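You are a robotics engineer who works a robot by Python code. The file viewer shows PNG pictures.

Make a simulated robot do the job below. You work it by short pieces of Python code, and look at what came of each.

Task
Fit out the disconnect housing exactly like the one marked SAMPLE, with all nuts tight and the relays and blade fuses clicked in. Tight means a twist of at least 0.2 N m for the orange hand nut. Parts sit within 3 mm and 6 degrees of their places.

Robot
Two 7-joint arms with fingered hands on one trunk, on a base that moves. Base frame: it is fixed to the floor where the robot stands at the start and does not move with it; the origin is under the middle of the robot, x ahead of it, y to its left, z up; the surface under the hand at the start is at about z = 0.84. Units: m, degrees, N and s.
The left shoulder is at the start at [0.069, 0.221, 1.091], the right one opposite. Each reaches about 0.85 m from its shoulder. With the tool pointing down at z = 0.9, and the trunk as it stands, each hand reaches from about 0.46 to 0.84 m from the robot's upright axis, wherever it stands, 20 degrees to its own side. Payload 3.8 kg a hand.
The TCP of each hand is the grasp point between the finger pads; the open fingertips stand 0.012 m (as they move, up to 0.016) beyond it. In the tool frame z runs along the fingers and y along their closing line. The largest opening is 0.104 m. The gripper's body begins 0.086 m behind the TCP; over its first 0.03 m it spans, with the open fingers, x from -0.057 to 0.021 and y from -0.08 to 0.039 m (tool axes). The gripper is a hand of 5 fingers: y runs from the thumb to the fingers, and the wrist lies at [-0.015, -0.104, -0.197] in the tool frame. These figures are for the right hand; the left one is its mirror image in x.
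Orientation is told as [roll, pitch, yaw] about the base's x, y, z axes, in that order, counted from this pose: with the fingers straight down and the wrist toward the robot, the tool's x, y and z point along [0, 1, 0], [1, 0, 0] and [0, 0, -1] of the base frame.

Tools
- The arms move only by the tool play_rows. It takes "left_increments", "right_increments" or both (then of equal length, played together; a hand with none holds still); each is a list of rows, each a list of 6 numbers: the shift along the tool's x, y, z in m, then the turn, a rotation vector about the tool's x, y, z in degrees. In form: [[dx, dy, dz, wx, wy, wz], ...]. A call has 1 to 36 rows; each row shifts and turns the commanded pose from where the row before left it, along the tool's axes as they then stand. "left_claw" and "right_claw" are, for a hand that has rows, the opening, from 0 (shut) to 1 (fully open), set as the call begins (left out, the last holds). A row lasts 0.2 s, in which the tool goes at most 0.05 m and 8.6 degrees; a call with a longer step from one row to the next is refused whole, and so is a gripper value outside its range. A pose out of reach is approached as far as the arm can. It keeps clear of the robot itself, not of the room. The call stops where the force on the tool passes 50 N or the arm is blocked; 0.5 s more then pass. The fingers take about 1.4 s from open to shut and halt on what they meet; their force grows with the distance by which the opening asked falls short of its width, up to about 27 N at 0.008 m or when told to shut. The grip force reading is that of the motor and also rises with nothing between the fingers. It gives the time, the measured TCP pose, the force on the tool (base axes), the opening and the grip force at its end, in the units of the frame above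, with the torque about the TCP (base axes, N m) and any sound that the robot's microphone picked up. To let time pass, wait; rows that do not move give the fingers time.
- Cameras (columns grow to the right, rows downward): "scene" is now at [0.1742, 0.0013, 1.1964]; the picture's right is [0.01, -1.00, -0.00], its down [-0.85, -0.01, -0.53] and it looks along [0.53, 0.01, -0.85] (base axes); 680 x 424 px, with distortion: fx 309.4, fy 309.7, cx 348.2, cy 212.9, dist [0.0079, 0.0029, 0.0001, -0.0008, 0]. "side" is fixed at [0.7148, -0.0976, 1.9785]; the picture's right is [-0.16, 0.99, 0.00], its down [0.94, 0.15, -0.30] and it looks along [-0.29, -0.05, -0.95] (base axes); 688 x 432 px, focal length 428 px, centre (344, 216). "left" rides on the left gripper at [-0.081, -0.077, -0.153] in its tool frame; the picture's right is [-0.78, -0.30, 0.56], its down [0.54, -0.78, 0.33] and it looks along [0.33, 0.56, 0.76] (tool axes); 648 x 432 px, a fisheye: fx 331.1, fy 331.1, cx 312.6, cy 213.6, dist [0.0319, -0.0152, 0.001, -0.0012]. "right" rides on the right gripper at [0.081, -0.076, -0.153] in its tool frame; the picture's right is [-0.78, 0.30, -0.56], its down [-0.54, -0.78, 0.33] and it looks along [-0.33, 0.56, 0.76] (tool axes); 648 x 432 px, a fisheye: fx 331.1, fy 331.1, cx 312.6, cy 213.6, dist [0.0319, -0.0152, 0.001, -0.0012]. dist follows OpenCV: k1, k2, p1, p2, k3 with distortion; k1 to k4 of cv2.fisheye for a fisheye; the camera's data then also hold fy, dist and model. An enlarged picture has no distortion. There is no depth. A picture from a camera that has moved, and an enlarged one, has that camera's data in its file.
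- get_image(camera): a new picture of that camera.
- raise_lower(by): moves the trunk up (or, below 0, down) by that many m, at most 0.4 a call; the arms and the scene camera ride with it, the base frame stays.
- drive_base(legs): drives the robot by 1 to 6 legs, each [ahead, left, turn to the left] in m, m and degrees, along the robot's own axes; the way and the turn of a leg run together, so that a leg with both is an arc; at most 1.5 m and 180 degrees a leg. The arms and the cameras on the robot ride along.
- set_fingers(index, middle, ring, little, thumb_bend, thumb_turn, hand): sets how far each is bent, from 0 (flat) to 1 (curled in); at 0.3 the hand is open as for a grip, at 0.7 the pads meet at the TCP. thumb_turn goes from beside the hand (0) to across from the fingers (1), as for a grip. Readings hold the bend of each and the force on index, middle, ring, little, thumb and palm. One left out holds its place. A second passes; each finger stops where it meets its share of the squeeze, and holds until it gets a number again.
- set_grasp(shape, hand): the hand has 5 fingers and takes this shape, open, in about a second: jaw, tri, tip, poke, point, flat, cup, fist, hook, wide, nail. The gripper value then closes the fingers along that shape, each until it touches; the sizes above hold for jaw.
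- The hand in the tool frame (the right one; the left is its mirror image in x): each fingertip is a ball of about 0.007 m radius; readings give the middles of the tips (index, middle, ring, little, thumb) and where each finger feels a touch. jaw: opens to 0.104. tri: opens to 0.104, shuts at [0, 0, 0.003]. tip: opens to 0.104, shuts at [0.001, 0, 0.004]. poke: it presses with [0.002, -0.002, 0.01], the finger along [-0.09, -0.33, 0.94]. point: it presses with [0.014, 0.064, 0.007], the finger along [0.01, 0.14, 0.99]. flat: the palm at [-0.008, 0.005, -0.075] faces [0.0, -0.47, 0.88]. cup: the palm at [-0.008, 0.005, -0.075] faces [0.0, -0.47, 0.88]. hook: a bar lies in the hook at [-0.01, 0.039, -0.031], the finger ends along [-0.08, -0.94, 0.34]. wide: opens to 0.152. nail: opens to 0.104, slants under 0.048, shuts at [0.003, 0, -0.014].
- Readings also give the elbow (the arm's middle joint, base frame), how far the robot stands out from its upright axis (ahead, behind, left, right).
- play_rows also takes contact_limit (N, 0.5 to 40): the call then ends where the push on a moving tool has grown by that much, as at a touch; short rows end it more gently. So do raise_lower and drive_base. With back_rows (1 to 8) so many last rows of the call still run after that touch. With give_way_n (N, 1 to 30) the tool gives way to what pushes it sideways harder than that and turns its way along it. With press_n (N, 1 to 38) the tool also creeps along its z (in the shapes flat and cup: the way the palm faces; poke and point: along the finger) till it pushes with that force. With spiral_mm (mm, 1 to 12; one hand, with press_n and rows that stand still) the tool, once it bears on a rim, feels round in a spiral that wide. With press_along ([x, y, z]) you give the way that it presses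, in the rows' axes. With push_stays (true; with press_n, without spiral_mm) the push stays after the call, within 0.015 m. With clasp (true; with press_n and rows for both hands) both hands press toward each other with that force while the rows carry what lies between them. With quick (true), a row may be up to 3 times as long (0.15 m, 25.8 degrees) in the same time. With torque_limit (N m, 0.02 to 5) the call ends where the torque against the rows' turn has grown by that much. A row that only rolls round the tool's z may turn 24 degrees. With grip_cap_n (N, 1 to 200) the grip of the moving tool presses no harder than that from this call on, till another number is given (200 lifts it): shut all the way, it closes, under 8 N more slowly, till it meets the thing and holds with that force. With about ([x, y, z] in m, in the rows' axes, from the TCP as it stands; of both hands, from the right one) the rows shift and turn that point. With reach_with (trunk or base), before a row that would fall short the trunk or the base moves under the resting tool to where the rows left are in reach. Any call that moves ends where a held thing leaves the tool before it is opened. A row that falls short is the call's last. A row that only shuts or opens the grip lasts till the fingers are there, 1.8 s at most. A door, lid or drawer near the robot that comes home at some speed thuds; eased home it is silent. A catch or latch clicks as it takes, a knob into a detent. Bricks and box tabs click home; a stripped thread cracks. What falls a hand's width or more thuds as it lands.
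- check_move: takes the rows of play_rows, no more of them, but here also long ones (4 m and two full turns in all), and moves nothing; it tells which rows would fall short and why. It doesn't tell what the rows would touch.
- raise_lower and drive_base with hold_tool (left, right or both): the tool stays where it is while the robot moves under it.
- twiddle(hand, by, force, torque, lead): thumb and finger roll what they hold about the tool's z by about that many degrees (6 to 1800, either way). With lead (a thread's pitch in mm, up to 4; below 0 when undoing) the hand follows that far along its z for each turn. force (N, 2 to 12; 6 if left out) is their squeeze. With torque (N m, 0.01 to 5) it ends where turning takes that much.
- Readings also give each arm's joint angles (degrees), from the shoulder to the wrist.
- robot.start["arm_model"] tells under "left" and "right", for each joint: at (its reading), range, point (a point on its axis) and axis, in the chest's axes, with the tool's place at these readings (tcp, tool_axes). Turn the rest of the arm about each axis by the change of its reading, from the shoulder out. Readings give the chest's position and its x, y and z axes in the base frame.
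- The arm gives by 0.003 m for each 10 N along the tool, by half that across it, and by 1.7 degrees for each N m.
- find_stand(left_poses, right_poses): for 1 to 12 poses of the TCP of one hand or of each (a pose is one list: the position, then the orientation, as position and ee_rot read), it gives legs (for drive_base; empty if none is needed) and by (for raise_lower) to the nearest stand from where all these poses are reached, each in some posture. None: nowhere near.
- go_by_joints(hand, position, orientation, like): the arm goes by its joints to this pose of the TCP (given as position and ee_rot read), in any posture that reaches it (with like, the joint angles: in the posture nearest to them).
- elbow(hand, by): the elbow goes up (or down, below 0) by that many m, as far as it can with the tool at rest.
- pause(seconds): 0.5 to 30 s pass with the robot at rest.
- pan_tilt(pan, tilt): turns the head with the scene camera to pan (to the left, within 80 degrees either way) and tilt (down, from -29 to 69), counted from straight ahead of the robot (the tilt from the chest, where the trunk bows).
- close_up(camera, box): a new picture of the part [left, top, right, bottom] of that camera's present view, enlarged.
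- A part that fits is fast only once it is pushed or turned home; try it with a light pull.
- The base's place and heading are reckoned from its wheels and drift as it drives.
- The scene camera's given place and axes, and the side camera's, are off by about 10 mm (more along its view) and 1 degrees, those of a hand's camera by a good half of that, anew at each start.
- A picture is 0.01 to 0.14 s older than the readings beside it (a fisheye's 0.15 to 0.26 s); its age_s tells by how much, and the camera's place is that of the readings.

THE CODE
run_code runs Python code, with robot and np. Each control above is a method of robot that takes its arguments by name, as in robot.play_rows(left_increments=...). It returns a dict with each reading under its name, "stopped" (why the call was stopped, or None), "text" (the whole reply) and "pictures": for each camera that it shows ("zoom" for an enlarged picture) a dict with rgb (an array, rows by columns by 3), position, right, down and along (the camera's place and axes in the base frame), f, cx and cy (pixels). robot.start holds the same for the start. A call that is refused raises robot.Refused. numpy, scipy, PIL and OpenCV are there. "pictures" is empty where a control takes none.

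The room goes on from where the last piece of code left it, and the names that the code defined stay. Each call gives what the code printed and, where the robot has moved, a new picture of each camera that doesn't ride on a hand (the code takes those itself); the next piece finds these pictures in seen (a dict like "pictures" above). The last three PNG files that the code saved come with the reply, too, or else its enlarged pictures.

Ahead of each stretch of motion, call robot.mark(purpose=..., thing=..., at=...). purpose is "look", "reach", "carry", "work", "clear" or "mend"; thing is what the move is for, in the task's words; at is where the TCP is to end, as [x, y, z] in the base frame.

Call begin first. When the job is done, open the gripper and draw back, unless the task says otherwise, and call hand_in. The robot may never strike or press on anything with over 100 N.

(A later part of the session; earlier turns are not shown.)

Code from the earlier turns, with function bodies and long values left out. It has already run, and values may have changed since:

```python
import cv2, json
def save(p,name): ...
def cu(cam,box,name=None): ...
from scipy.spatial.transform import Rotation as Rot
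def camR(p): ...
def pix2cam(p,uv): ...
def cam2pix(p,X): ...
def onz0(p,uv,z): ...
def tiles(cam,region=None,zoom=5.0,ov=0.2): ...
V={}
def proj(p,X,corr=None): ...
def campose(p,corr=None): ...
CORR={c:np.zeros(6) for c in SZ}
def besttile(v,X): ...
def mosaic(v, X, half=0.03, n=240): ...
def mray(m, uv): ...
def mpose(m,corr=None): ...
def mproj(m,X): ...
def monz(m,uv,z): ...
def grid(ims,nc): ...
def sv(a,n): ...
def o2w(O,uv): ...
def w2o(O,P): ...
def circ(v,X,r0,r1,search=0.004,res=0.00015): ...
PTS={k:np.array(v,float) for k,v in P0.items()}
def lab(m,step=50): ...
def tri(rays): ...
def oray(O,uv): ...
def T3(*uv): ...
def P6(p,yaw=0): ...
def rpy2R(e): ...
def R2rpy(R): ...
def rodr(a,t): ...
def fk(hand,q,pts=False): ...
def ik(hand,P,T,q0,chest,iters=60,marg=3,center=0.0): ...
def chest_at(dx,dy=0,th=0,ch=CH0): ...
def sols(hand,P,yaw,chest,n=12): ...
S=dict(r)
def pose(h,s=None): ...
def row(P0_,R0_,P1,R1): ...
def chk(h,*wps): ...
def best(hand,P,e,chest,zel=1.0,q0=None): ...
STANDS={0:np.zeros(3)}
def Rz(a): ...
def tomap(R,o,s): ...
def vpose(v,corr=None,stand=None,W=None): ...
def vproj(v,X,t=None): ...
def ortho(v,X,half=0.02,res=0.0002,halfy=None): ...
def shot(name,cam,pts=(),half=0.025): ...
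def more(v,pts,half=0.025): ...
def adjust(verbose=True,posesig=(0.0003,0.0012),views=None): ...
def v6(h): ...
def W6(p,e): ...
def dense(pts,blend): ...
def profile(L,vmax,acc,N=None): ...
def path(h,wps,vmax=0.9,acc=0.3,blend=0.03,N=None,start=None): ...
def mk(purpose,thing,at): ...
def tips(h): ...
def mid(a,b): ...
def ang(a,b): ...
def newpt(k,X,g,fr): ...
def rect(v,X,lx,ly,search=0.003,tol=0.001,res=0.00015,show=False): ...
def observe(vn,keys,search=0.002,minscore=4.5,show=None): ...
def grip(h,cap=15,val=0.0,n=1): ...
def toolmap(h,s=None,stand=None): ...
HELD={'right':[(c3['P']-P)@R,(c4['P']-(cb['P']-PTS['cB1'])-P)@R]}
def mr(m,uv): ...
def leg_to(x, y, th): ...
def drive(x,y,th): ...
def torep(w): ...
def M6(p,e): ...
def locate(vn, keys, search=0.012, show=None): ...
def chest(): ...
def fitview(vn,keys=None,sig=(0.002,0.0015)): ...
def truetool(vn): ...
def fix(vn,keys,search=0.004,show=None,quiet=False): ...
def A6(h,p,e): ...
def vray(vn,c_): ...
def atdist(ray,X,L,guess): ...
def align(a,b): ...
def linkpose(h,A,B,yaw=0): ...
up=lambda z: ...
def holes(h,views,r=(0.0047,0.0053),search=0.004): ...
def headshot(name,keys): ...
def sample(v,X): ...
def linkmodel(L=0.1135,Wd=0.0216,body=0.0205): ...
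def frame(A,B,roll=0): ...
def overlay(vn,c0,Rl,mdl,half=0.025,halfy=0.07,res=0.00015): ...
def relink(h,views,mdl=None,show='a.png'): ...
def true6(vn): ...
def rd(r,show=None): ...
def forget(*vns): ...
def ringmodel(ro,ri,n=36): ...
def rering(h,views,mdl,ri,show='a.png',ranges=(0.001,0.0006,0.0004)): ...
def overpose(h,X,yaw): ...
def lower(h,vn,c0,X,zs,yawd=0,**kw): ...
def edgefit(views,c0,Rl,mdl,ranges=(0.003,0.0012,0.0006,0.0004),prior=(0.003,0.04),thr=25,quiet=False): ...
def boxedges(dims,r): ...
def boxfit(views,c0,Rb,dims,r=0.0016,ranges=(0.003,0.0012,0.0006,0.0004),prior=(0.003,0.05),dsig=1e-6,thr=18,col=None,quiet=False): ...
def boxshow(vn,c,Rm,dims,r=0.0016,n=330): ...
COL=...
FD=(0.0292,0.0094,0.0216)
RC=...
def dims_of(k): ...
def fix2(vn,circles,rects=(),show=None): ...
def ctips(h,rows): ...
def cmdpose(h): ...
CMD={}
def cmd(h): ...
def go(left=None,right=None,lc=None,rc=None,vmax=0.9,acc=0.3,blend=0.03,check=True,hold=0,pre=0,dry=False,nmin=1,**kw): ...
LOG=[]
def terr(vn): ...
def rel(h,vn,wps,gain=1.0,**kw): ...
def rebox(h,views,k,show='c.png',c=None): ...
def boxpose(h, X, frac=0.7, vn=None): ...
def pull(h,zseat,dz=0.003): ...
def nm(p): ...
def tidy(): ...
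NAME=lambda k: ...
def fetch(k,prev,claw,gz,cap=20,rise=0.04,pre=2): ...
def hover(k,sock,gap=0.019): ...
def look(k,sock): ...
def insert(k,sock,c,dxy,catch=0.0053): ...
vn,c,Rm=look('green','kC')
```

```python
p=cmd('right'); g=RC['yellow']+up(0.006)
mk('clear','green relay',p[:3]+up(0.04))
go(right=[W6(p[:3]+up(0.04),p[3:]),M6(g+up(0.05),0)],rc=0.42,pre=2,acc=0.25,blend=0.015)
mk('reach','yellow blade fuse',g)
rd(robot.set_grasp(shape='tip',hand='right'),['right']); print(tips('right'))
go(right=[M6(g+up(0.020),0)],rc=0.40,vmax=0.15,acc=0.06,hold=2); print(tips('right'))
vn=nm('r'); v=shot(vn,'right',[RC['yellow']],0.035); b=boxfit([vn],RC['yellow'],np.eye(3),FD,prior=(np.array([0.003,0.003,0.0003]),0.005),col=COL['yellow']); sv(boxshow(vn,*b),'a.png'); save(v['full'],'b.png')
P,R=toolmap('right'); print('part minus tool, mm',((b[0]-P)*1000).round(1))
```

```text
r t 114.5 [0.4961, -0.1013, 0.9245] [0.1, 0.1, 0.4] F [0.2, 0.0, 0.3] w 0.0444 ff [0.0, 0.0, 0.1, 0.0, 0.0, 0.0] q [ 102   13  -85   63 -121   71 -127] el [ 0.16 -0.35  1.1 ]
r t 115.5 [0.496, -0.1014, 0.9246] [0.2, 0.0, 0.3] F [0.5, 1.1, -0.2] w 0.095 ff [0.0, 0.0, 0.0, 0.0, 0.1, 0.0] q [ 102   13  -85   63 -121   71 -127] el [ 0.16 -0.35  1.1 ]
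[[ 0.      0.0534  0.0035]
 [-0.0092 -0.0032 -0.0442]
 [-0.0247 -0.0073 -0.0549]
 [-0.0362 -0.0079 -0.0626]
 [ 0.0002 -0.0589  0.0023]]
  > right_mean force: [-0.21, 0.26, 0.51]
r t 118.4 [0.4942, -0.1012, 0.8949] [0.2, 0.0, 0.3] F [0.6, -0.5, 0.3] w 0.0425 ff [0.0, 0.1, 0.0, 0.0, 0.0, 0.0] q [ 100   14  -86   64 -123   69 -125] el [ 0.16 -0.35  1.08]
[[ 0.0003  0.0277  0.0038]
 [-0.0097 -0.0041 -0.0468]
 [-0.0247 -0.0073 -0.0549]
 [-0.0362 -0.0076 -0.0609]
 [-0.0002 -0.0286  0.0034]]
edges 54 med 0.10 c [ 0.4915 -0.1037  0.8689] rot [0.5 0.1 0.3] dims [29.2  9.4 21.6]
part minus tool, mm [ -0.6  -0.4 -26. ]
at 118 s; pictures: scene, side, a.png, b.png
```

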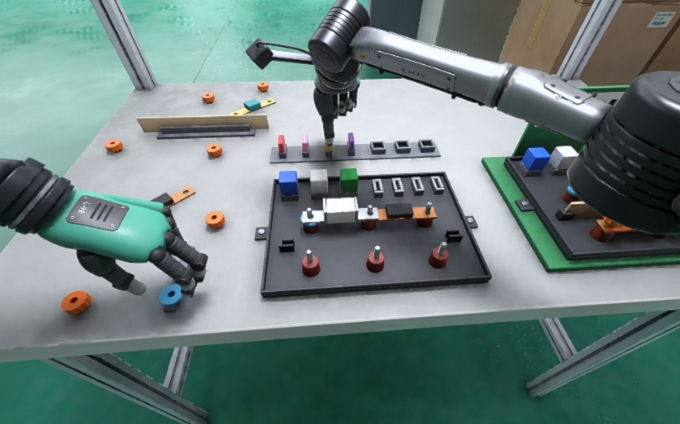

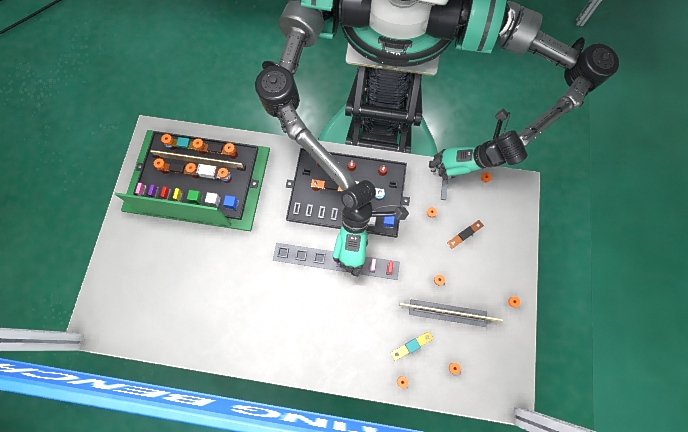

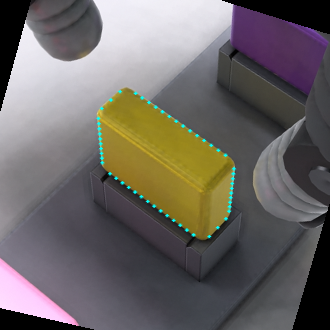

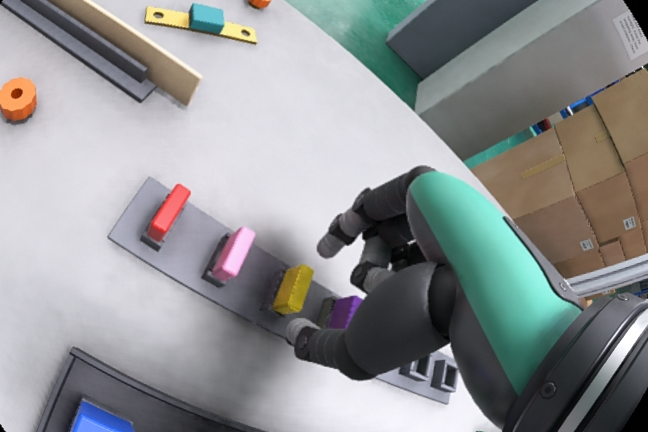

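```python
def partoff(k):
    vn=nm('r'); v=shot(vn,'right',[RC[k]],0.035); b=boxfit([vn],RC[k],np.eye(3),dims_of(k),prior=(np.array([0.003,0.003,0.0003]),0.005),col=COL[k],quiet=True); sv(boxshow(vn,*b),'a.png')
    P,R=toolmap('right'); d=(b[0]-P); print('part minus tool, mm',(d*1000).round(1)); return d
w=cmd('right').copy(); w[2]=g[2]; w[1]-=0.0003
go(right=[w],vmax=0.2,acc=0.1,hold=2); d=partoff('yellow')
headshot('sceneT',['sNL','sNM','sFL','scL','nutB','sNR']); more(V['sceneT'],[RC['yellow']],0.035); sv(boxshow('sceneT',RC['yellow'],np.eye(3),FD,n=500),'b.png'); forget('sceneT')
if abs(d[1])<0.0013:
    grip('right',14); d=partoff('yellow')
```

```text
> right_mean force: [0.15, -0.5, 0.25]
r t 119.7 [0.4946, -0.1028, 0.8749] [0.2, 0.0, 0.3] F [-0.5, -0.4, -0.3] w 0.0427 ff [0.0, 0.0, 0.0, 0.0, 0.1, 0.0] q [  98   13  -87   63 -124   67 -124] el [ 0.15 -0.35  1.08]
part minus tool, mm [-0.1  2.4 -6. ]
sceneT n 6 worst 0.06 [-0.1  0.1  0.1]
at 120 s; pictures: scene, side, a.png, b.png
```

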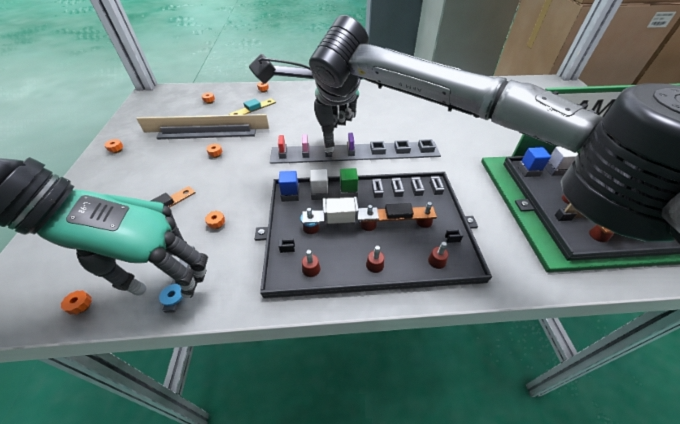

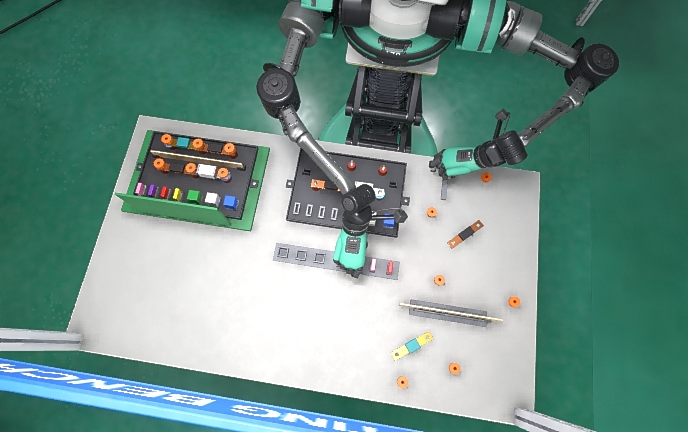

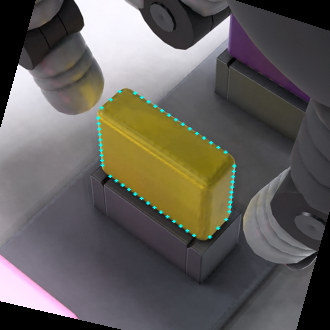

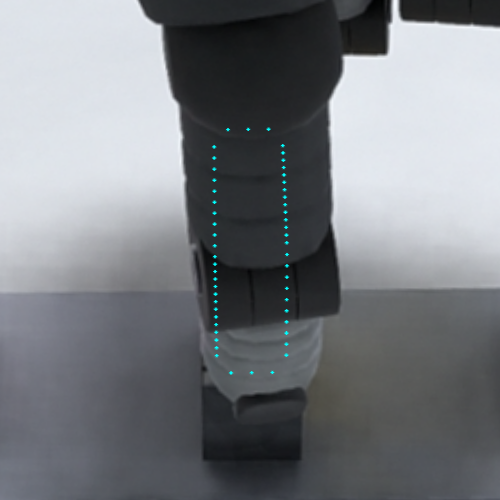

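```python
for h in('right','left'):
    out=[]
    for vn,v in V.items():
        if v['cam']==h and 'S' in v:
            P,R=pose(h,v['S']); Rc,oc=campose(v['full']); out.append(np.r_[(oc-P)@R*1000,np.degrees(Rot.from_matrix(R.T@Rc).as_rotvec())]); print(vn,out[-1].round(2))
    print(h,np.mean(out,0),np.std(out,0))
```

```text
r1 [  80.16  -76.92 -153.88  -38.72   38.46  143.6 ]
r2 [  79.63  -75.18 -152.59  -38.71   38.44  143.59]
r3 [  79.54  -75.22 -152.49  -38.74   38.44  143.56]
r4 [  81.67  -78.1  -152.15  -38.63   38.51  143.61]
r5 [  79.98  -76.17 -153.14  -38.49   38.61  143.57]
r6 [  80.93  -77.2  -152.54  -38.64   38.49  143.66]
r7 [  79.9   -77.54 -152.04  -38.59   38.33  143.44]
r8 [  79.83  -78.03 -152.47  -38.57   38.51  143.62]
r9 [  79.99  -79.58 -153.05  -38.69   38.44  143.63]
r10 [  79.8   -77.42 -151.29  -38.59   38.56  143.55]
r11 [  81.67  -77.09 -152.27  -38.61   38.45  143.78]
r21 [  80.57  -77.82 -153.    -38.44   38.52  143.71]
r22 [  80.88  -78.92 -152.    -38.51   38.51  143.68]
r24 [  81.31  -77.8  -151.23  -38.61   38.73  143.69]
r26 [  79.07  -78.69 -152.76  -38.44   38.65  143.61]
r27 [  80.84  -77.32 -151.96  -38.67   38.43  143.61]
r29 [  82.34  -77.76 -151.73  -38.58   38.41  143.73]
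r31 [  79.24  -77.89 -152.02  -38.83   38.37  143.69]
r32 [  81.73  -76.28 -152.62  -38.75   38.43  143.63]
right [  80.4788  -77.4167 -152.3801  -38.6214   38.489   143.6295] [0.9163 1.104  0.629  0.103  0.0941 0.0731]
l1 [ -79.67  -76.9  -151.96  -38.56  -38.55 -143.74]
l2 [ -79.77  -74.04 -151.85  -38.54  -38.5  -143.63]
l3 [ -81.03  -74.18 -152.38  -38.49  -38.47 -143.69]
l4 [ -82.07  -75.24 -152.79  -38.5   -38.53 -143.66]
l5 [ -81.78  -76.13 -153.03  -38.7   -38.55 -143.61]
l6 [ -82.26  -75.   -153.5   -38.7   -38.32 -143.7 ]
l7 [ -81.04  -74.32 -153.03  -38.68  -38.77 -143.58]
l8 [ -81.64  -75.72 -152.83  -38.57  -38.63 -143.64]
l9 [ -81.64  -75.72 -152.83  -38.59  -38.63 -143.63]
l10 [ -79.92  -74.69 -152.68  -38.66  -38.62 -143.45]
l11 [ -80.02  -74.59 -152.58  -38.66  -38.6  -143.46]
l12 [ -80.04  -75.31 -153.33  -38.64  -38.43 -143.76]
l13 [ -81.55  -77.11 -152.74  -38.47  -38.43 -143.68]
l14 [ -80.97  -74.6  -153.18  -38.38  -38.63 -143.66]
left [ -80.956   -75.2529 -152.7669  -38.5813  -38.5475 -143.6349] [0.8772 0.9304 0.4515 0.0956 0.1103 0.0864]
at 120 s; pictures: none, as the robot has not moved
```

```python
MOUNT={}
good={'left':['l3','l4','l5','l9','l10','l11','l12','l14'],'right':['r1','r4','r5','r8','r9','r10','r11','r22','r24','r27','r29']}
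for h in('right','left'):
    vs=[v for vn,v in V.items() if v['cam']==h and 'S' in v]
    Rm_=Rot.from_matrix([pose(h,v['S'])[1].T@camR(v['full']) for v in vs]).mean().as_matrix()
    b=np.mean([camR(v['full']).T@(np.asarray(v['full']['position'])-pose(h,v['S'])[0]) for v in vs],0); MOUNT[h]=(Rm_,b)
    out=[]
    for vn in good[h]:
        v=V[vn]; Rc,oc=vpose(v); P,_=toolmap(h,v['S'],v['stand']); Rg=Rz(STANDS[v['stand']][2])@camR(v['full'])
        out.append(np.r_[Rg.T@(oc-P)-b,Rot.from_matrix(Rg.T@Rc).as_rotvec()]); print(vn,(Rm_@out[-1][:3]*1000).round(1),np.degrees(out[-1][3:]).round(2))
    out=np.array(out); print(h,'std',(out[:,:3]@Rm_.T).std(0)*1000,'old',CORR[h],'new',np.median(out,0))
    MOUNT[h+'_new']=out.mean(0)
```

```text
r1 [ 7.2  4.9 -2. ] [ 0.01  0.33 -0.37]
r4 [ 7.3  5.2 -0.3] [-0.02  0.38 -0.36]
r5 [ 6.6  4.5 -0.7] [-0.11  0.46 -0.29]
r8 [ 6.1  4.1 -0.8] [-0.01  0.39 -0.37]
r9 [ 6.6  2.8 -0.5] [-0.    0.41 -0.34]
r10 [ 6.4  4.2 -0.3] [-0.02  0.41 -0.29]
r11 [ 6.9  4.6 -0.6] [-0.01  0.38 -0.37]
r22 [ 7.1  3.7 -1.5] [-0.02  0.37 -0.38]
r24 [ 7.9  4.5 -0. ] [-0.08  0.36 -0.43]
r27 [ 7.2  4.9 -0.7] [-0.02  0.35 -0.35]
r29 [ 8.2  3.9 -0.4] [-0.05  0.43 -0.34]
right std [0.5827 0.6393 0.5232] old [-0.0042 -0.0071 -0.0008 -0.0004  0.006  -0.0064] new [-0.0037 -0.0075 -0.0003 -0.0004  0.0067 -0.0063]
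l3 [ 3.4 -0.8 -1. ] [ 0.55 -0.3   0.54]
l4 [ 2.5 -1.2 -1.9] [ 0.56 -0.31  0.55]
l5 [ 3.1 -2.1 -2.4] [ 0.57 -0.3   0.57]
l9 [ 3.5 -1.1 -2.2] [ 0.55 -0.31  0.56]
l10 [ 4.2 -0.7 -1.8] [ 0.54 -0.29  0.51]
l11 [ 4.2 -0.7 -1.8] [ 0.54 -0.29  0.52]
l12 [ 3.9 -1.8 -2.7] [ 0.6  -0.26  0.6 ]
l14 [ 3.4 -1.1 -2.8] [ 0.52 -0.35  0.52]
left std [0.554  0.4836 0.5444] old [-0.0034  0.0025 -0.0011  0.0096 -0.0053  0.0095] new [-0.0037  0.0021 -0.0012  0.0096 -0.0052  0.0095]
at 120 s; pictures: none, as the robot has not moved
```

```python
CORR['right']=MOUNT['right_new'].copy(); CORR['left']=MOUNT['left_new'].copy()
def renom(v):
    R,o=campose(v['full'])
    if v['cam'] in('left','right') and 'S' in v: o=0.7*(pose(v['cam'],v['S'])[0]+R@MOUNT[v['cam']][1])+0.3*o
    return R,o
def vpose(v,corr=None,stand=None,W=None):
    c=(CORR[v['cam']] if corr is None else corr)+(v.get('W',np.zeros(6)) if W is None else W)
    if 'nom2' not in v: v['nom2']=renom(v)
    R,o=v['nom2']; o=o+R@c[:3]; R=R@Rot.from_rotvec(c[3:]).as_matrix()
    if v['cam']!='side': R,o=tomap(R,o,STANDS[v.get('stand',0)] if stand is None else stand)
    return R,o
oldC={'right':np.array([-0.0042,-0.0071,-0.0008,-0.0004,0.006,-0.0064]),'left':np.array([-0.0034,0.0025,-0.0011,0.0096,-0.0053,0.0095])}
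for vn,v in V.items():
    if v['cam'] in oldC and 'W' in v:
        R,o=campose(v['full']); o2=renom(v)[1]; v['W']=v['W']+oldC[v['cam']]-CORR[v['cam']]+np.r_[R.T@(o-o2),0,0,0]
def truetool(vn):
    v=V[vn]; h=v['cam']; Rc,oc=vpose(v); Rg=Rc@Rot.from_rotvec(CORR[h][3:]).as_matrix().T
    return oc-Rg@(MOUNT[h][1]+CORR[h][:3]),Rg@MOUNT[h][0].T
for vn in ['r8','r9','r22','r27','l14']:
    v=V[vn]; h=v['cam']; c_=CMD.get((v['S']['t'],h)); t=torep(true6(vn))
    print(vn,'true-read',((t[:3]-v['S'][h+'_position'])*1000).round(1),'true-cmd',None if c_ is None else ((t-c_)*[1000,1000,1000,1,1,1]).round(1))
def partoff(k):
    vn=nm('r'); v=shot(vn,'right',[RC[k]],0.035); b=boxfit([vn],RC[k],np.eye(3),dims_of(k),prior=(np.array([0.003,0.003,0.0003]),0.005),col=COL[k],quiet=True); sv(boxshow(vn,*b),'a.png')
    P,R=truetool(vn); d=(b[0]-P); print('part minus tool, mm',(d*1000).round(1),'by reading',((RC[k]-toolmap('right')[0])*1000).round(1)); return d
d=partoff('yellow')
```

```text
r8 true-read [-0.2 -0.9  0.1] true-cmd [-1.1  1.2 -1.7 -0.1  0.2 -0.2]
r9 true-read [-1.4 -0.4 -0.2] true-cmd [-0.3  0.8 -0.7 -0.1  0.1  0. ]
r22 true-read [-0.6  0.1  0.7] true-cmd [-1.2  0.2  0.6  0.1  0.  -0. ]
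r27 true-read [ 0.6  0.3 -0.1] true-cmd [ 0.  -0.5 -1.2  0.1  0.  -0. ]
l14 true-read [0.1 0.  0.8] true-cmd None
part minus tool, mm [-0.7  1.2 -6.2] by reading [ 0.1  1.  -6.5]
at 120 s; pictures: a.png
```

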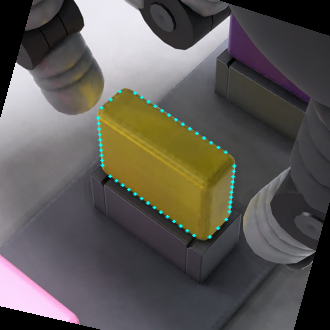

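```python
w=cmd('right').copy(); w[1]+=0.0012
go(right=[w],vmax=0.2,acc=0.1,hold=0)
grip('right',14); d=partoff('yellow')
HELD['right']=[np.array([d[1],d[0],-d[2]]),np.eye(3)]
if S['right_gripper_force']>8 and S['right_width']>0.02: vn,c,Rm=hover('yellow','k1')
```

```text
r t 120.2 [0.4952, -0.1012, 0.8759] [0.2, 0.0, 0.3] F [-0.2, 0.3, 0.0] w 0.0427 ff [0.0, 0.1, 0.0, 0.1, 0.0, 0.1] q [  98   13  -87   63 -124   67 -124] el [ 0.15 -0.35  1.08]
  > right_mean force: [0.1, -0.02, 0.08]
  > right_touch: [[0.0009, 0.0154, 0.0034], -, -, -, [0.0001, -0.0157, 0.0023]]
r t 121.9 [0.4953, -0.1012, 0.876] [0.2, 0.0, 0.3] F [0.9, 0.1, 0.5] w 0.0283 ff [11.3, 0.0, 0.0, 0.0, 11.1, 0.0] q [  98   13  -87   63 -124   67 -124] el [ 0.15 -0.35  1.08]
[[0.0008, 0.0184, 0.0041], [-0.0094, -0.004, -0.0531], [-0.0001, -0.0203, 0.0025]] 13.8
part minus tool, mm [ 0.6 -1.  -7.3] by reading [-0.6 -0.6 -7.6]
  > right_mean force: [0.25, 0.04, -0.18]
  > right_touch: [[0.0006, 0.0148, 0.0045], -, -, -, [0.0007, -0.0153, 0.0019]]
r t 125.1 [0.3701, -0.1803, 0.8999] [0.2, 0.0, 0.3] F [0.3, 0.6, 0.1] w 0.0282 ff [11.7, 0.0, 0.0, 0.0, 11.7, 0.0] q [ 100   42  -87  108 -125   77 -111] el [ 0.1  -0.48  1.08]
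r35 n ['sFL', 'sFM'] worst 0.05 true-read mm [ 0.1 -0.2 -0.5] rot [-0.15  0.07 -0.09] true [ 0.3679 -0.1821  0.8994  0.052   0.068  -0.0447]
  true-cmd mm [ 0.4  0.7 -1. ] deg [ 0.05  0.07 -0.04]
scene36 n 6 worst 0.06 [-0.1  0.   0.1]
edges 67 med 0.09 c [ 0.3674 -0.182   0.8939] rot [0.8 2.3 0.2] dims [29.2  9.4 21.6]
in hand [ 0.0001 -0.0004  0.0055]
centre - seat mm [-0.7  1.8 19.8]
at 125 s; pictures: scene, side, a.png, b.png, c.png
```

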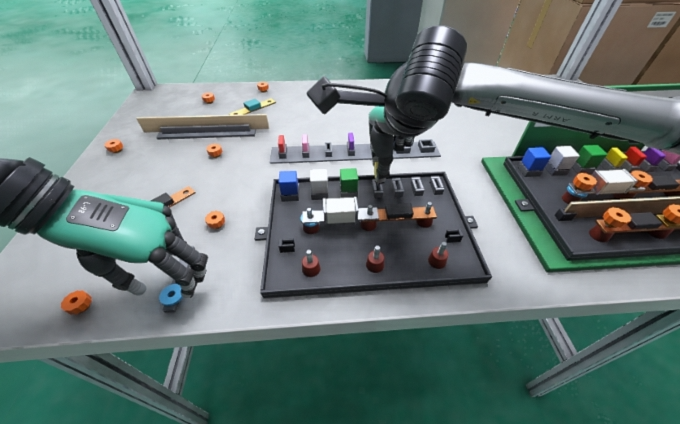

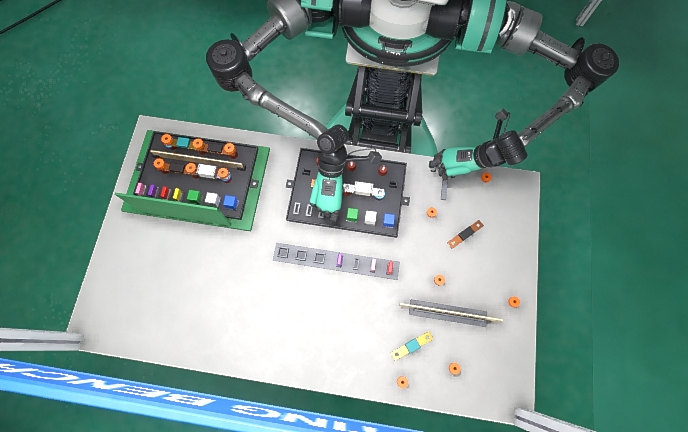

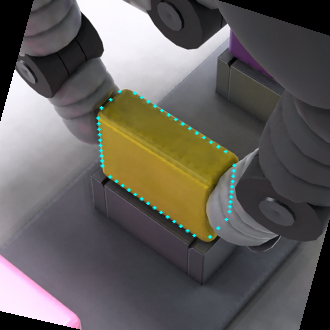

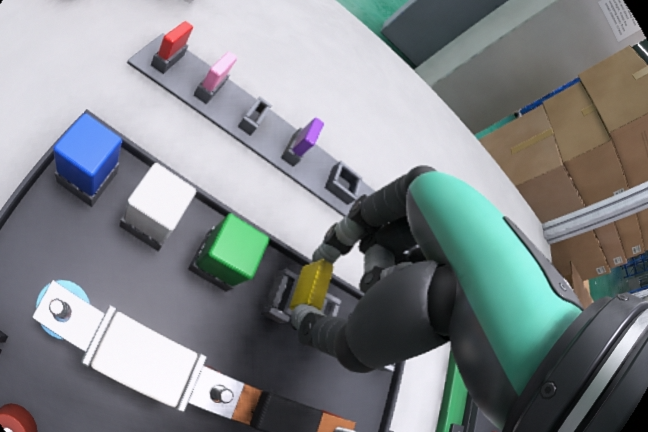

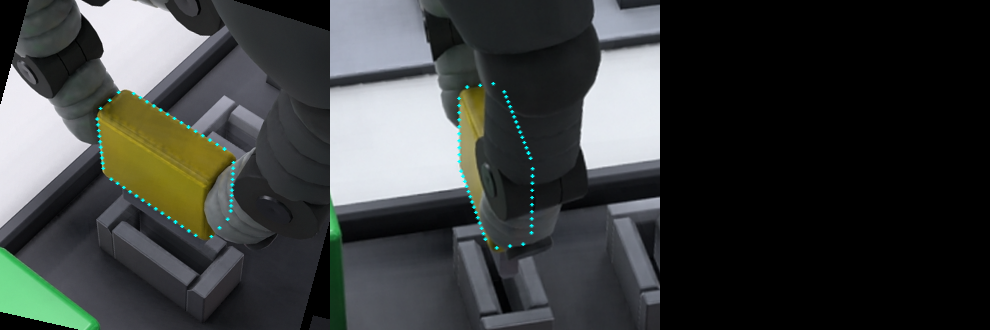

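```python
sn=[k for k in V if k.startswith('scene')][-1]; print(sn)
def bladeshow(sn,c,Rm,sock,name='a.png'):
    K=PTS[sock]; m=mosaic2(sn,K+up(0.008),0.022,600)
    im=m['rgb']
    def dots(P_,col):
        for u in m['proj'](P_): cv2.circle(im,(int(u[0]*16),int(u[1]*16)),22,col,-1,cv2.LINE_AA,4)
    t=np.linspace(0,1,12)[:,None]
    for sx in(-1,):
        for sy in(-1,1): dots(c+(np.array([sx*0.011,sy*0.002,-0.0108])+t*[0,0,-0.012])@Rm.T,(0,255,0))
    dots(K+np.array([-0.01635,-0.0074,0])+t*[0,0.0148,0],(255,0,0))
    sv(im,name)
def mosaic2(vn,c,h,n):
    v=V[vn]; R_,o_=vpose(v); d=c-o_; z=d/np.linalg.norm(d); y=np.array([0,0,-1.])if abs(z[2])<0.97 else np.array([-1.,0,0]); y=y-z*(y@z); y/=np.linalg.norm(y); x=np.cross(y,z)
    uu,vv=np.meshgrid(np.linspace(-h,h,n),np.linspace(-h,h,n)); I,ok=sample(v,(c+uu[...,None]*x+vv[...,None]*y).reshape(-1,3))
    def pr(P_):
        Q=np.atleast_2d(P_)-o_; Q=Q*((d@z)/(Q@z))[:,None]-d; return (np.c_[Q@x,Q@y]/h+1)/2*(n-1)
    def ray(u): q=c+(2*u[0]/(n-1)-1)*h*x+(2*u[1]/(n-1)-1)*h*y; return (o_,(q-o_)/np.linalg.norm(q-o_))
    return dict(rgb=np.clip(255*(I.reshape(n,n,3)/255)**0.7,0,255).astype(np.uint8).copy(),proj=pr,ray=ray)
more(V[sn],[PTS['k1']+up(0.008)],0.02); bladeshow(sn,c,Rm,'k1')
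```

```text
scene36
at 125 s; pictures: a.png
```

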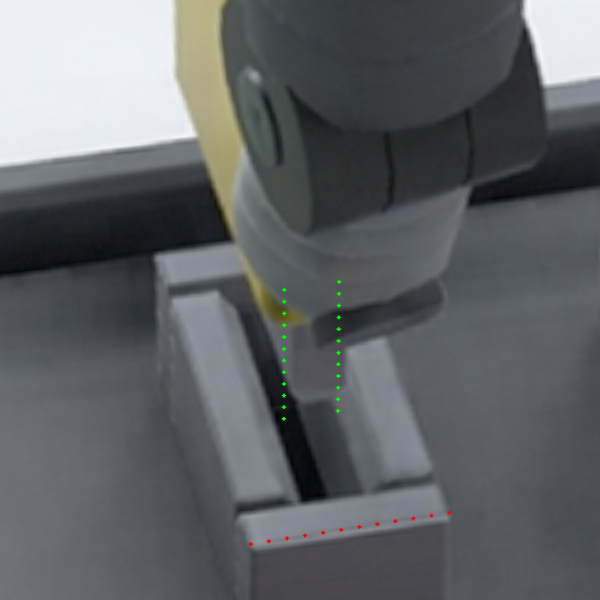

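```python
def insert(k,sock,c,dxy,drot=(0,0,0),catch=0.0053,plug=0.013,push=0.009):
    h='right'; seat=PTS[sock][2]+dims_of(k)[2]/2; p=cmd(h).copy(); d=LOG[-1][1]; gap=c[2]-seat
    zs=p[2]+d[2]-gap   # true tool height when seated
    a=p+[dxy[0],dxy[1],-(gap-plug-0.003),*drot]; b=a.copy(); b[2]=zs-0.002
    r=go(right=[a,b],vmax=0.08,acc=0.05,blend=0.001,contact_limit=5)
    left=S[h+'_position'][2]-zs; print('left to seat %.1f mm'%(left*1000))
    if 'snap' in r['text']: pull(h,zs); return zs,True
    if left>catch+0.002: print('NOT IN'); return zs,False
    mk('work',NAME(k),[*p[:2],zs]); p=cmd(h).copy(); F=np.array(S[h+'_ft_force'][:2]); F=np.where(np.abs(F)>1.5,F,0)
    a=p+[F[0]*0.0004,F[1]*0.0004,-0.001,0,0,0]; b=a.copy(); b[2]=zs-push
    r=go(right=[a,b],vmax=0.05,acc=0.05,blend=0.0005,contact_limit=18,check=False)
    snap='snap' in r['text']; print('snap',snap,'left %.1f'%((S[h+'_position'][2]-zs)*1000))
    if snap: pull(h,zs)
    return zs,snap
zs,ok=insert('yellow','k1',c,(0.0009,-0.0017),(0,-1.2,0),plug=0.0115,push=0.008)
vn,c,Rm=look('yellow','k1')
```

```text
STOPPED: stopped in row 7 (right hand): the force on the tool changed by as much as was asked; the commanded pose now lies on the row's line, as far along as the tool got
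  > right_touch: [[0.0011, 0.015, 0.0041], -, -, -, [0.0022, -0.015, 0.0022]]
r t 126.9 [0.37, -0.1836, 0.8857] [-0.1, -0.9, 0.2] F [0.1, 0.2, -1.9] w 0.0276 ff [11.6, 0.1, 0.0, 0.0, 11.7, 0.0] q [  98   42  -88  108 -128   76 -110] el [ 0.1  -0.49  1.08]
left to seat 6.1 mm
  > right_touch: [[0.0015, 0.0146, 0.0026], -, -, -, [0.0011, -0.0153, 0.0015]]
  > heard: snap
r t 128.8 [0.3702, -0.1815, 0.8793] [0.3, -1.6, 0.2] F [-0.3, -0.1, 12.2] w 0.0284 ff [13.5, 0.0, 0.1, 0.0, 14.3, 0.0] q [  97   42  -88  108 -129   75 -110] el [ 0.1  -0.48  1.08]
snap True left -0.3
  > right_mean force: [0.85, 1.86, -0.02]
  > right_touch: [[0.0006, 0.0141, 0.0035], -, -, -, [0.0012, -0.0147, 0.0016]]
r t 129.8 [0.3699, -0.1824, 0.8812] [0.1, -1.1, 0.1] F [1.4, 2.1, 0.0] w 0.0281 ff [13.2, 0.1, 0.1, 0.0, 11.7, 0.1] q [  98   42  -88  108 -129   75 -110] el [ 0.1  -0.49  1.08]
pull: rose 1.9 mm [0.85, 1.86, -0.02]
r37 n ['sFL', 'sFM'] worst 0.01 true-read mm [ 0.6 -0.1 -0.9] rot [-0.08  0.04  0.13] true [ 0.3681 -0.184   0.8803  0.0166 -1.0649 -0.017 ]
  true-cmd mm [-0.   0.5 -1.4] deg [0.02 0.15 0.  ]
scene38 n 6 worst 0.05 [-0.1  0.1  0.2]
edges 66 med 0.08 c [ 0.3678 -0.1836  0.8748] rot [ 1.3 -0.7  1.1] dims [29.2  9.4 21.6]
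in hand [ 0.0004 -0.0004  0.0054]
centre - seat mm [-0.3  0.2  0.7]
at 130 s; pictures: scene, side, b.png, c.png
```

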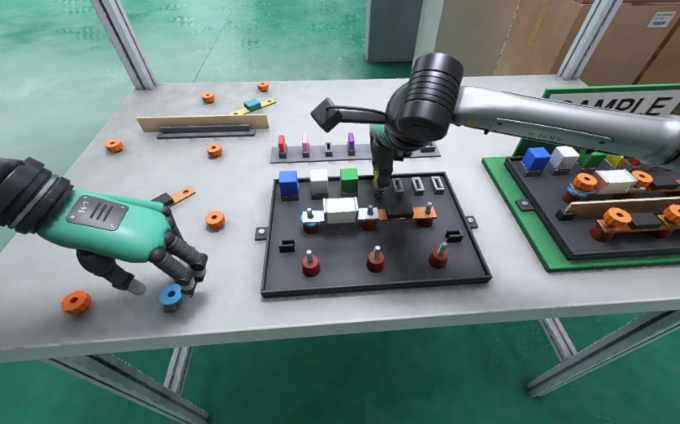

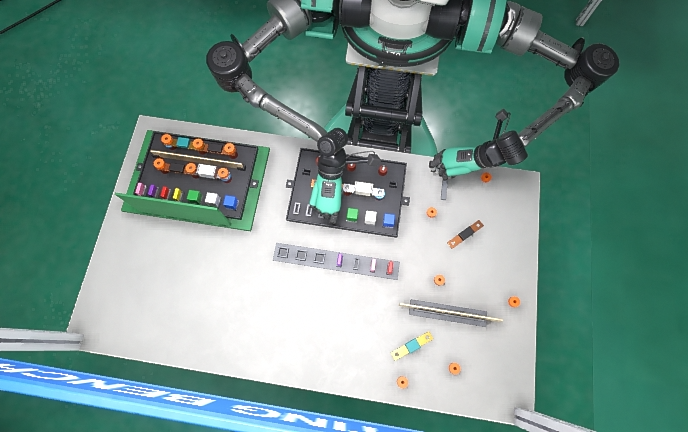

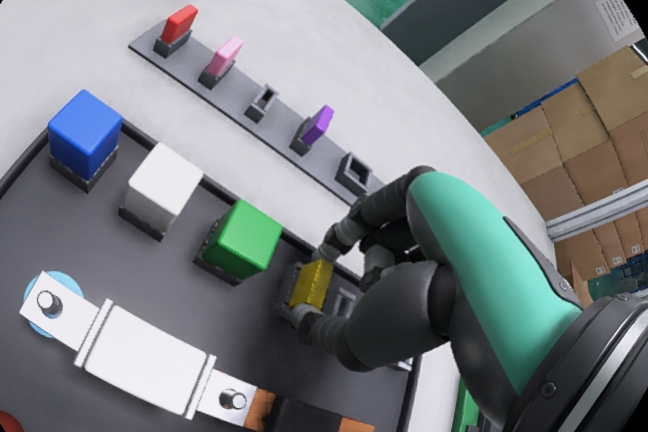

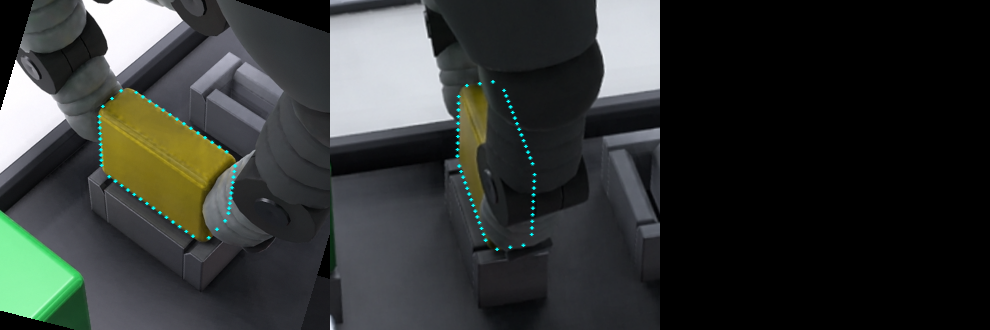

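```python
pull('right',cmd('right')[2],0.002)
vn,c,Rm=look('yellow','k1')
```

```text
> right_mean force: [0.13, 1.12, -4.65]
  > right_touch: [[0.0006, 0.015, 0.004], -, -, -, [0.0012, -0.0146, 0.0031]]
r t 130.5 [0.3724, -0.1828, 0.8821] [-0.1, -1.0, 0.2] F [0.2, 0.8, -4.7] w 0.0274 ff [11.6, 0.0, 0.1, 0.1, 11.5, 0.0] q [  98   42  -88  108 -128   76 -110] el [ 0.1  -0.48  1.08]
pull: rose 0.9 mm [0.13, 1.12, -4.65]
r39 n ['sFL', 'sFM'] worst 0.02 true-read mm [-1.7  0.2 -1.3] rot [0.11 0.01 0.03] true [ 0.3683 -0.1841  0.8808  0.0096 -0.9892 -0.0202]
  true-cmd mm [ 0.2  0.4 -2.8] deg [0.01 0.23 0.  ]
scene40 n 6 worst 0.06 [-0.1  0.   0.1]
edges 68 med 0.08 c [ 0.368  -0.1837  0.8747] rot [ 1.8 -0.4  1.1] dims [29.2  9.4 21.6]
in hand [ 0.0004 -0.0004  0.0061]
centre - seat mm [-0.1  0.1  0.5]
at 131 s; pictures: scene, side, b.png, c.png
```

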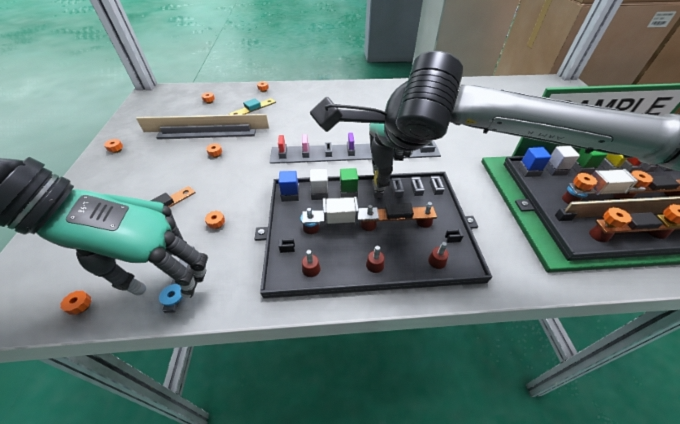

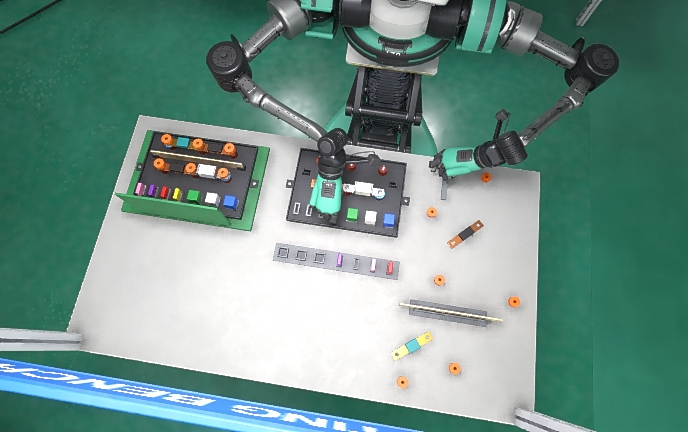

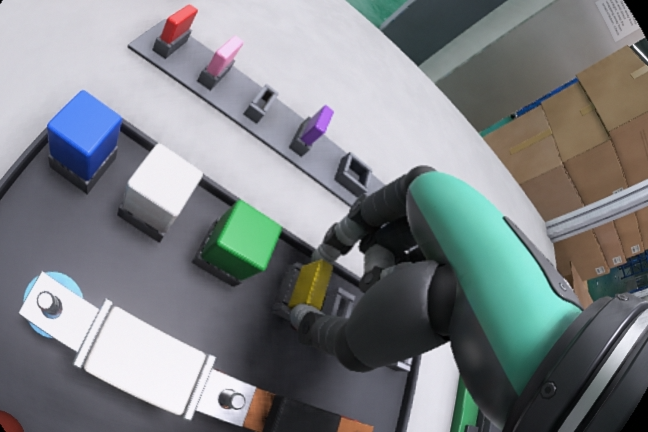

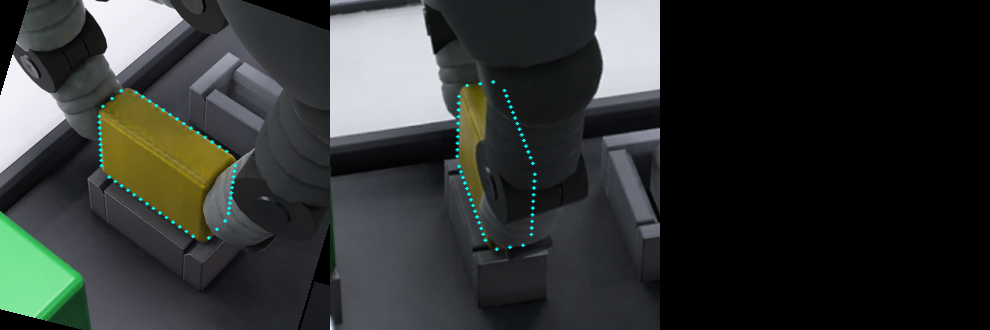

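```python
pull.__defaults__=(0.0033,)
def fetch(k,prev,claw=0.40,gz=0.0065,cap=14):
    h='right'; p=cmd(h); g=RC[k]+up(gz)
    mk('clear',NAME(prev),p[:3]+up(0.03))
    go(right=[W6(p[:3]+up(0.028),p[3:])],rc=claw,pre=2,acc=0.25)
    mk('reach',NAME(k),g)
    go(right=[M6(g+up(0.042),0),M6(g+up(0.016),0)],blend=0.015,hold=2,acc=0.25)
    d=partoff(k); ro=RC[k]-toolmap(h)[0]
    if np.abs(d[:2]).max()>0.004: raise RuntimeError('part is off')
    w=cmd(h).copy(); w[2]=g[2]; w[1]+=0.35*d[1]+0.15*ro[1]
    go(right=[w],vmax=0.2,acc=0.1,hold=1); grip(h,cap)
    HELD[h]=[np.array([0.0002,-0.0004,gz-0.0008]),np.eye(3)]
    if not(S['right_gripper_force']>8 and S['right_width']>0.022): raise RuntimeError('grip')
def hover(k,sock,gap=0.017,e=(0,-1.0,0)):
    h='right'; K=PTS[sock]; hh=dims_of(k)[2]/2; Ph=K+up(hh+gap)-rpy2R(e)@HELD[h][0]
    mk('carry',NAME(k),Ph-up(gap)); p=cmd(h)
    go(right=[W6(p[:3]+up(0.052),p[3:]),M6(Ph+up(0.032),e),M6(Ph,e)],blend=0.018,hold=2,vmax=0.6,acc=0.15)
    out=look(k,sock); c,Rm=out[1:]; print('blade tip - slot mm',((c+Rm@[0,0,-0.022]-K)*1000).round(1))
    sn=[k_ for k_ in V if k_.startswith('scene')][-1]; more(V[sn],[K+up(0.008)],0.02); bladeshow(sn,c,Rm,sock)
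    return out
def look(k,sock):
    vn=nm('r'); sn=nm('scene'); v=shot(vn,'right'); fix2(vn,['sFL','sFM','sNL','sNM','sFR','scL']); terr(vn); save(v['full'],'b.png')
    headshot(sn,['sNL','sNM','sFL','scL','nutB','sNR'])
    c,Rm=rebox('right',[vn,sn],k); print('centre - seat mm',((c-PTS[sock]-up(dims_of(k)[2]/2))*1000).round(1)); forget(vn,sn); tidy()
    return vn,c,Rm
fetch('red','yellow')
vn,c,Rm=hover('red','k2')
```

```text
r t 133.6 [0.3714, -0.1826, 0.9113] [0.0, -1.2, 0.2] F [0.1, 0.0, 0.2] w 0.042 ff [0.0, 0.0, 0.1, 0.1, 0.0, 0.0] q [ 100   42  -86  108 -125   78 -112] el [ 0.1  -0.49  1.09]
  > right_mean force: [0.14, -0.08, -0.36]
r t 135.9 [0.4947, -0.011, 0.8913] [-0.1, 0.1, 0.3] F [-0.1, 0.1, -0.4] w 0.042 ff [0.0, 0.1, 0.0, 0.1, 0.0, 0.0] q [ 100   -5  -87   45 -123   68 -125] el [ 0.16 -0.26  1.09]
part minus tool, mm [ -0.8  -0.  -22. ] by reading [ -0.4  -0.8 -22.9]
r t 137.1 [0.4956, -0.0113, 0.8741] [-0.2, -0.1, 0.3] F [-0.2, 0.2, 0.7] w 0.042 ff [0.1, 0.1, 0.1, 0.1, 0.1, 0.0] q [  98   -5  -88   44 -124   66 -125] el [ 0.16 -0.25  1.08]
  > right_mean force: [0.08, 0.14, 0.1]
  > right_touch: [[0.0, 0.0138, 0.0035], -, -, -, [-0.0002, -0.0163, 0.002]]
r t 138.6 [0.4957, -0.0114, 0.8742] [-0.1, -0.1, 0.3] F [-0.1, 0.2, 0.3] w 0.0263 ff [12.7, 0.0, 0.0, 0.0, 12.8, 0.0] q [  99   -5  -88   44 -124   66 -125] el [ 0.16 -0.25  1.08]
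[[0.0001, 0.0187, 0.0032], [-0.0086, -0.003, -0.0531], [-0.0004, -0.0205, 0.002]] 13.8
  > right_mean force: [0.1, 0.04, -0.21]
  > right_touch: [[-0.0002, 0.0134, 0.0031], -, -, -, [0.0004, -0.0161, 0.0021]]
r t 142.2 [0.3719, -0.2162, 0.8962] [0.0, -0.8, 0.3] F [-0.1, -0.2, -0.8] w 0.0259 ff [12.5, 0.0, 0.0, 0.0, 12.6, 0.0] q [  99   48  -87  110 -125   74 -114] el [ 0.08 -0.51  1.08]
r42 n ['sFM', 'sFR'] worst 0.03 true-read mm [-0.8 -1.4  0.1] rot [-0.01 -0.05 -0.06] true [ 0.3685 -0.2192  0.8963 -0.0121 -0.8506 -0.0124]
  true-cmd mm [ 0.1 -0.2 -0.5] deg [-0.01  0.15 -0.01]
scene43 n 6 worst 0.05 [-0.   0.   0.2]
edges 74 med 0.09 c [ 0.3667 -0.2175  0.8925] rot [ 0.3  1.9 -1.2] dims [29.2  9.4 21.6]
in hand [ 0.0016 -0.0019  0.0038]
centre - seat mm [-1.4  1.2 18.4]
blade tip - slot mm [-2.1  1.3  7.2]
at 142 s; pictures: scene, side, b.png, c.png, a.png
```

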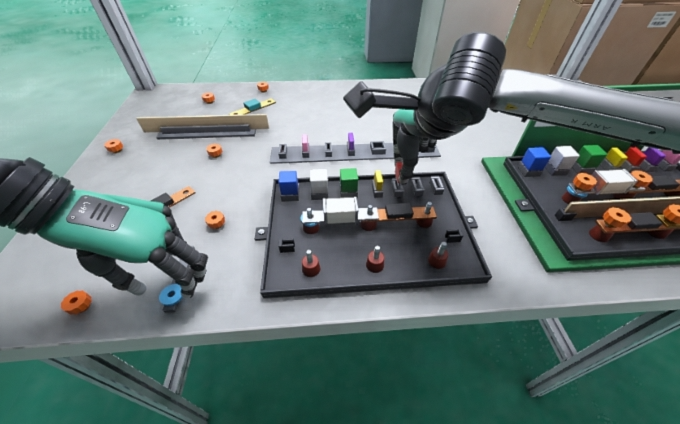

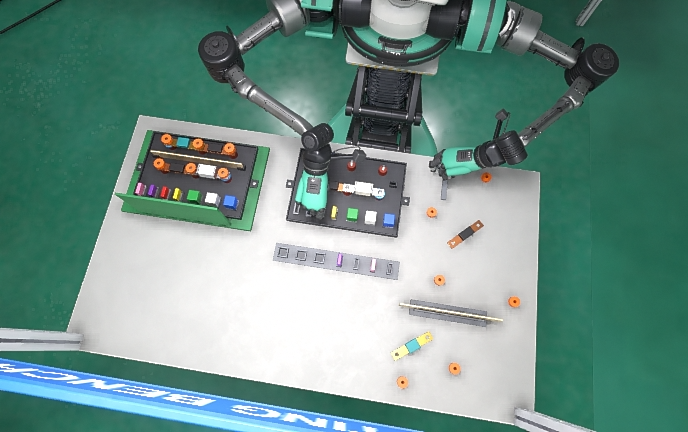

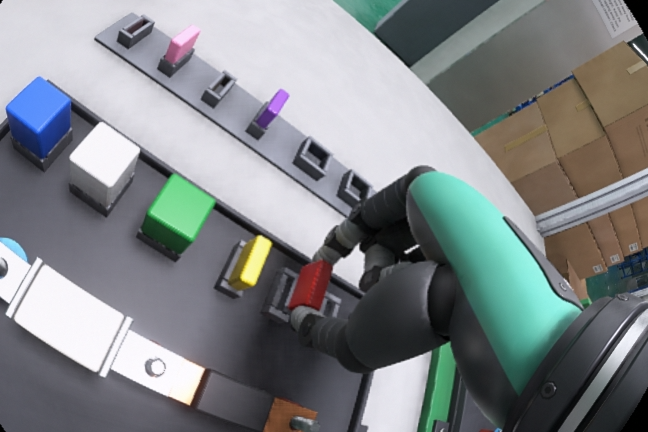

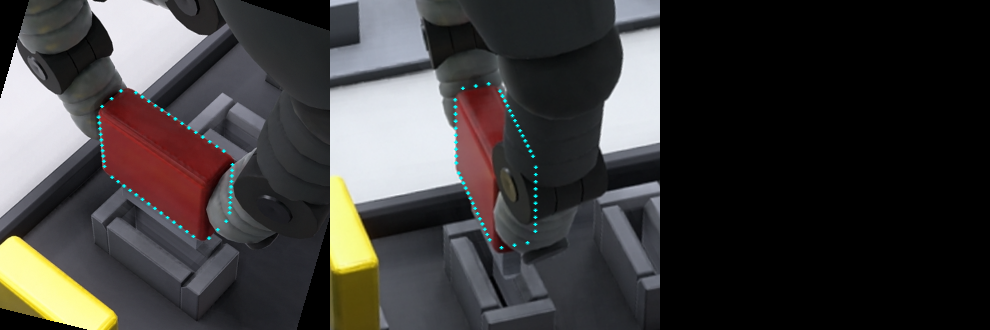

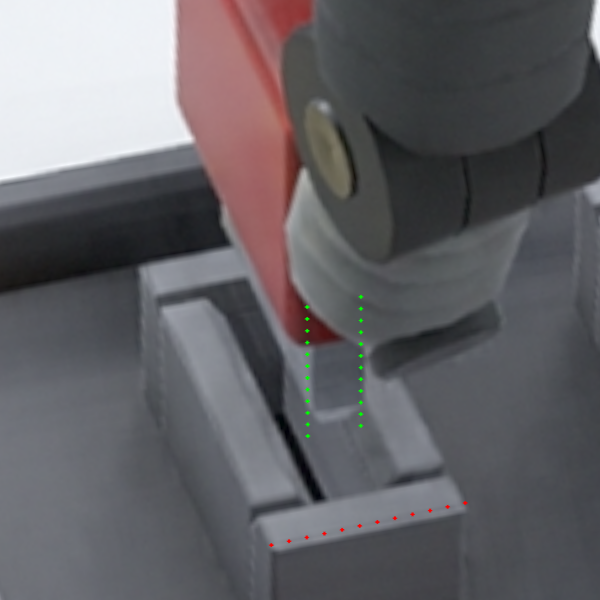

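```python
def ins(k,sock,c,Rm):
    rv=np.degrees(Rot.from_matrix(Rm).as_rotvec()); dr=np.array([-0.5*rv[0],-0.7*rv[1],-0.5*rv[2]])
    tip=c+Rm@[0,0,-0.022]; P,_=toolmap('right'); t2=P+Rot.from_rotvec(np.radians(dr)).as_matrix()@(tip-P); dxy=(PTS[sock]-t2)[:2]*0.9; print(dxy*1000,dr)
    return insert(k,sock,c,dxy,tuple(dr),plug=0.0115,push=0.008)
zs,ok=ins('red','k2',c,Rm)
vn,c,Rm=look('red','k2')
```

```text
[ 1.3489 -1.1193] [-0.1586 -1.3343  0.6078]
STOPPED: stopped in row 7 (right hand): the force on the tool changed by as much as was asked; the commanded pose now lies on the row's line, as far along as the tool got
  > right_touch: [[-0.0002, 0.0148, 0.0037], -, -, -, [-0.0002, -0.0161, 0.003]]
r t 144.1 [0.3709, -0.2175, 0.8865] [-0.1, -2.2, 0.8] F [-1.7, -0.1, -1.7] w 0.0255 ff [12.1, 0.0, 0.0, 0.0, 13.6, 0.0] q [  98   49  -88  111 -128   73 -113] el [ 0.08 -0.51  1.08]
left to seat 8.5 mm
NOT IN
r44 n ['sFM', 'sFR'] worst 0.01 true-read mm [ 0.8 -0.  -0.2] rot [-0.09  0.02  0.01] true [ 0.3692 -0.2191  0.8863 -0.186  -2.1768  0.5599]
  true-cmd mm [-0.4  1.5 -0.7] deg [-0.04  0.19 -0.03]
scene45 n 6 worst 0.05 [-0.1  0.1  0.1]
edges 75 med 0.07 c [ 0.3685 -0.2189  0.88  ] rot [ 1.2 -1.1  0.8] dims [29.2  9.4 21.6]
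in hand [ 0.0002 -0.0009  0.0062]
centre - seat mm [ 0.5 -0.2  5.9]
at 144 s; pictures: scene, side, b.png, c.png
```

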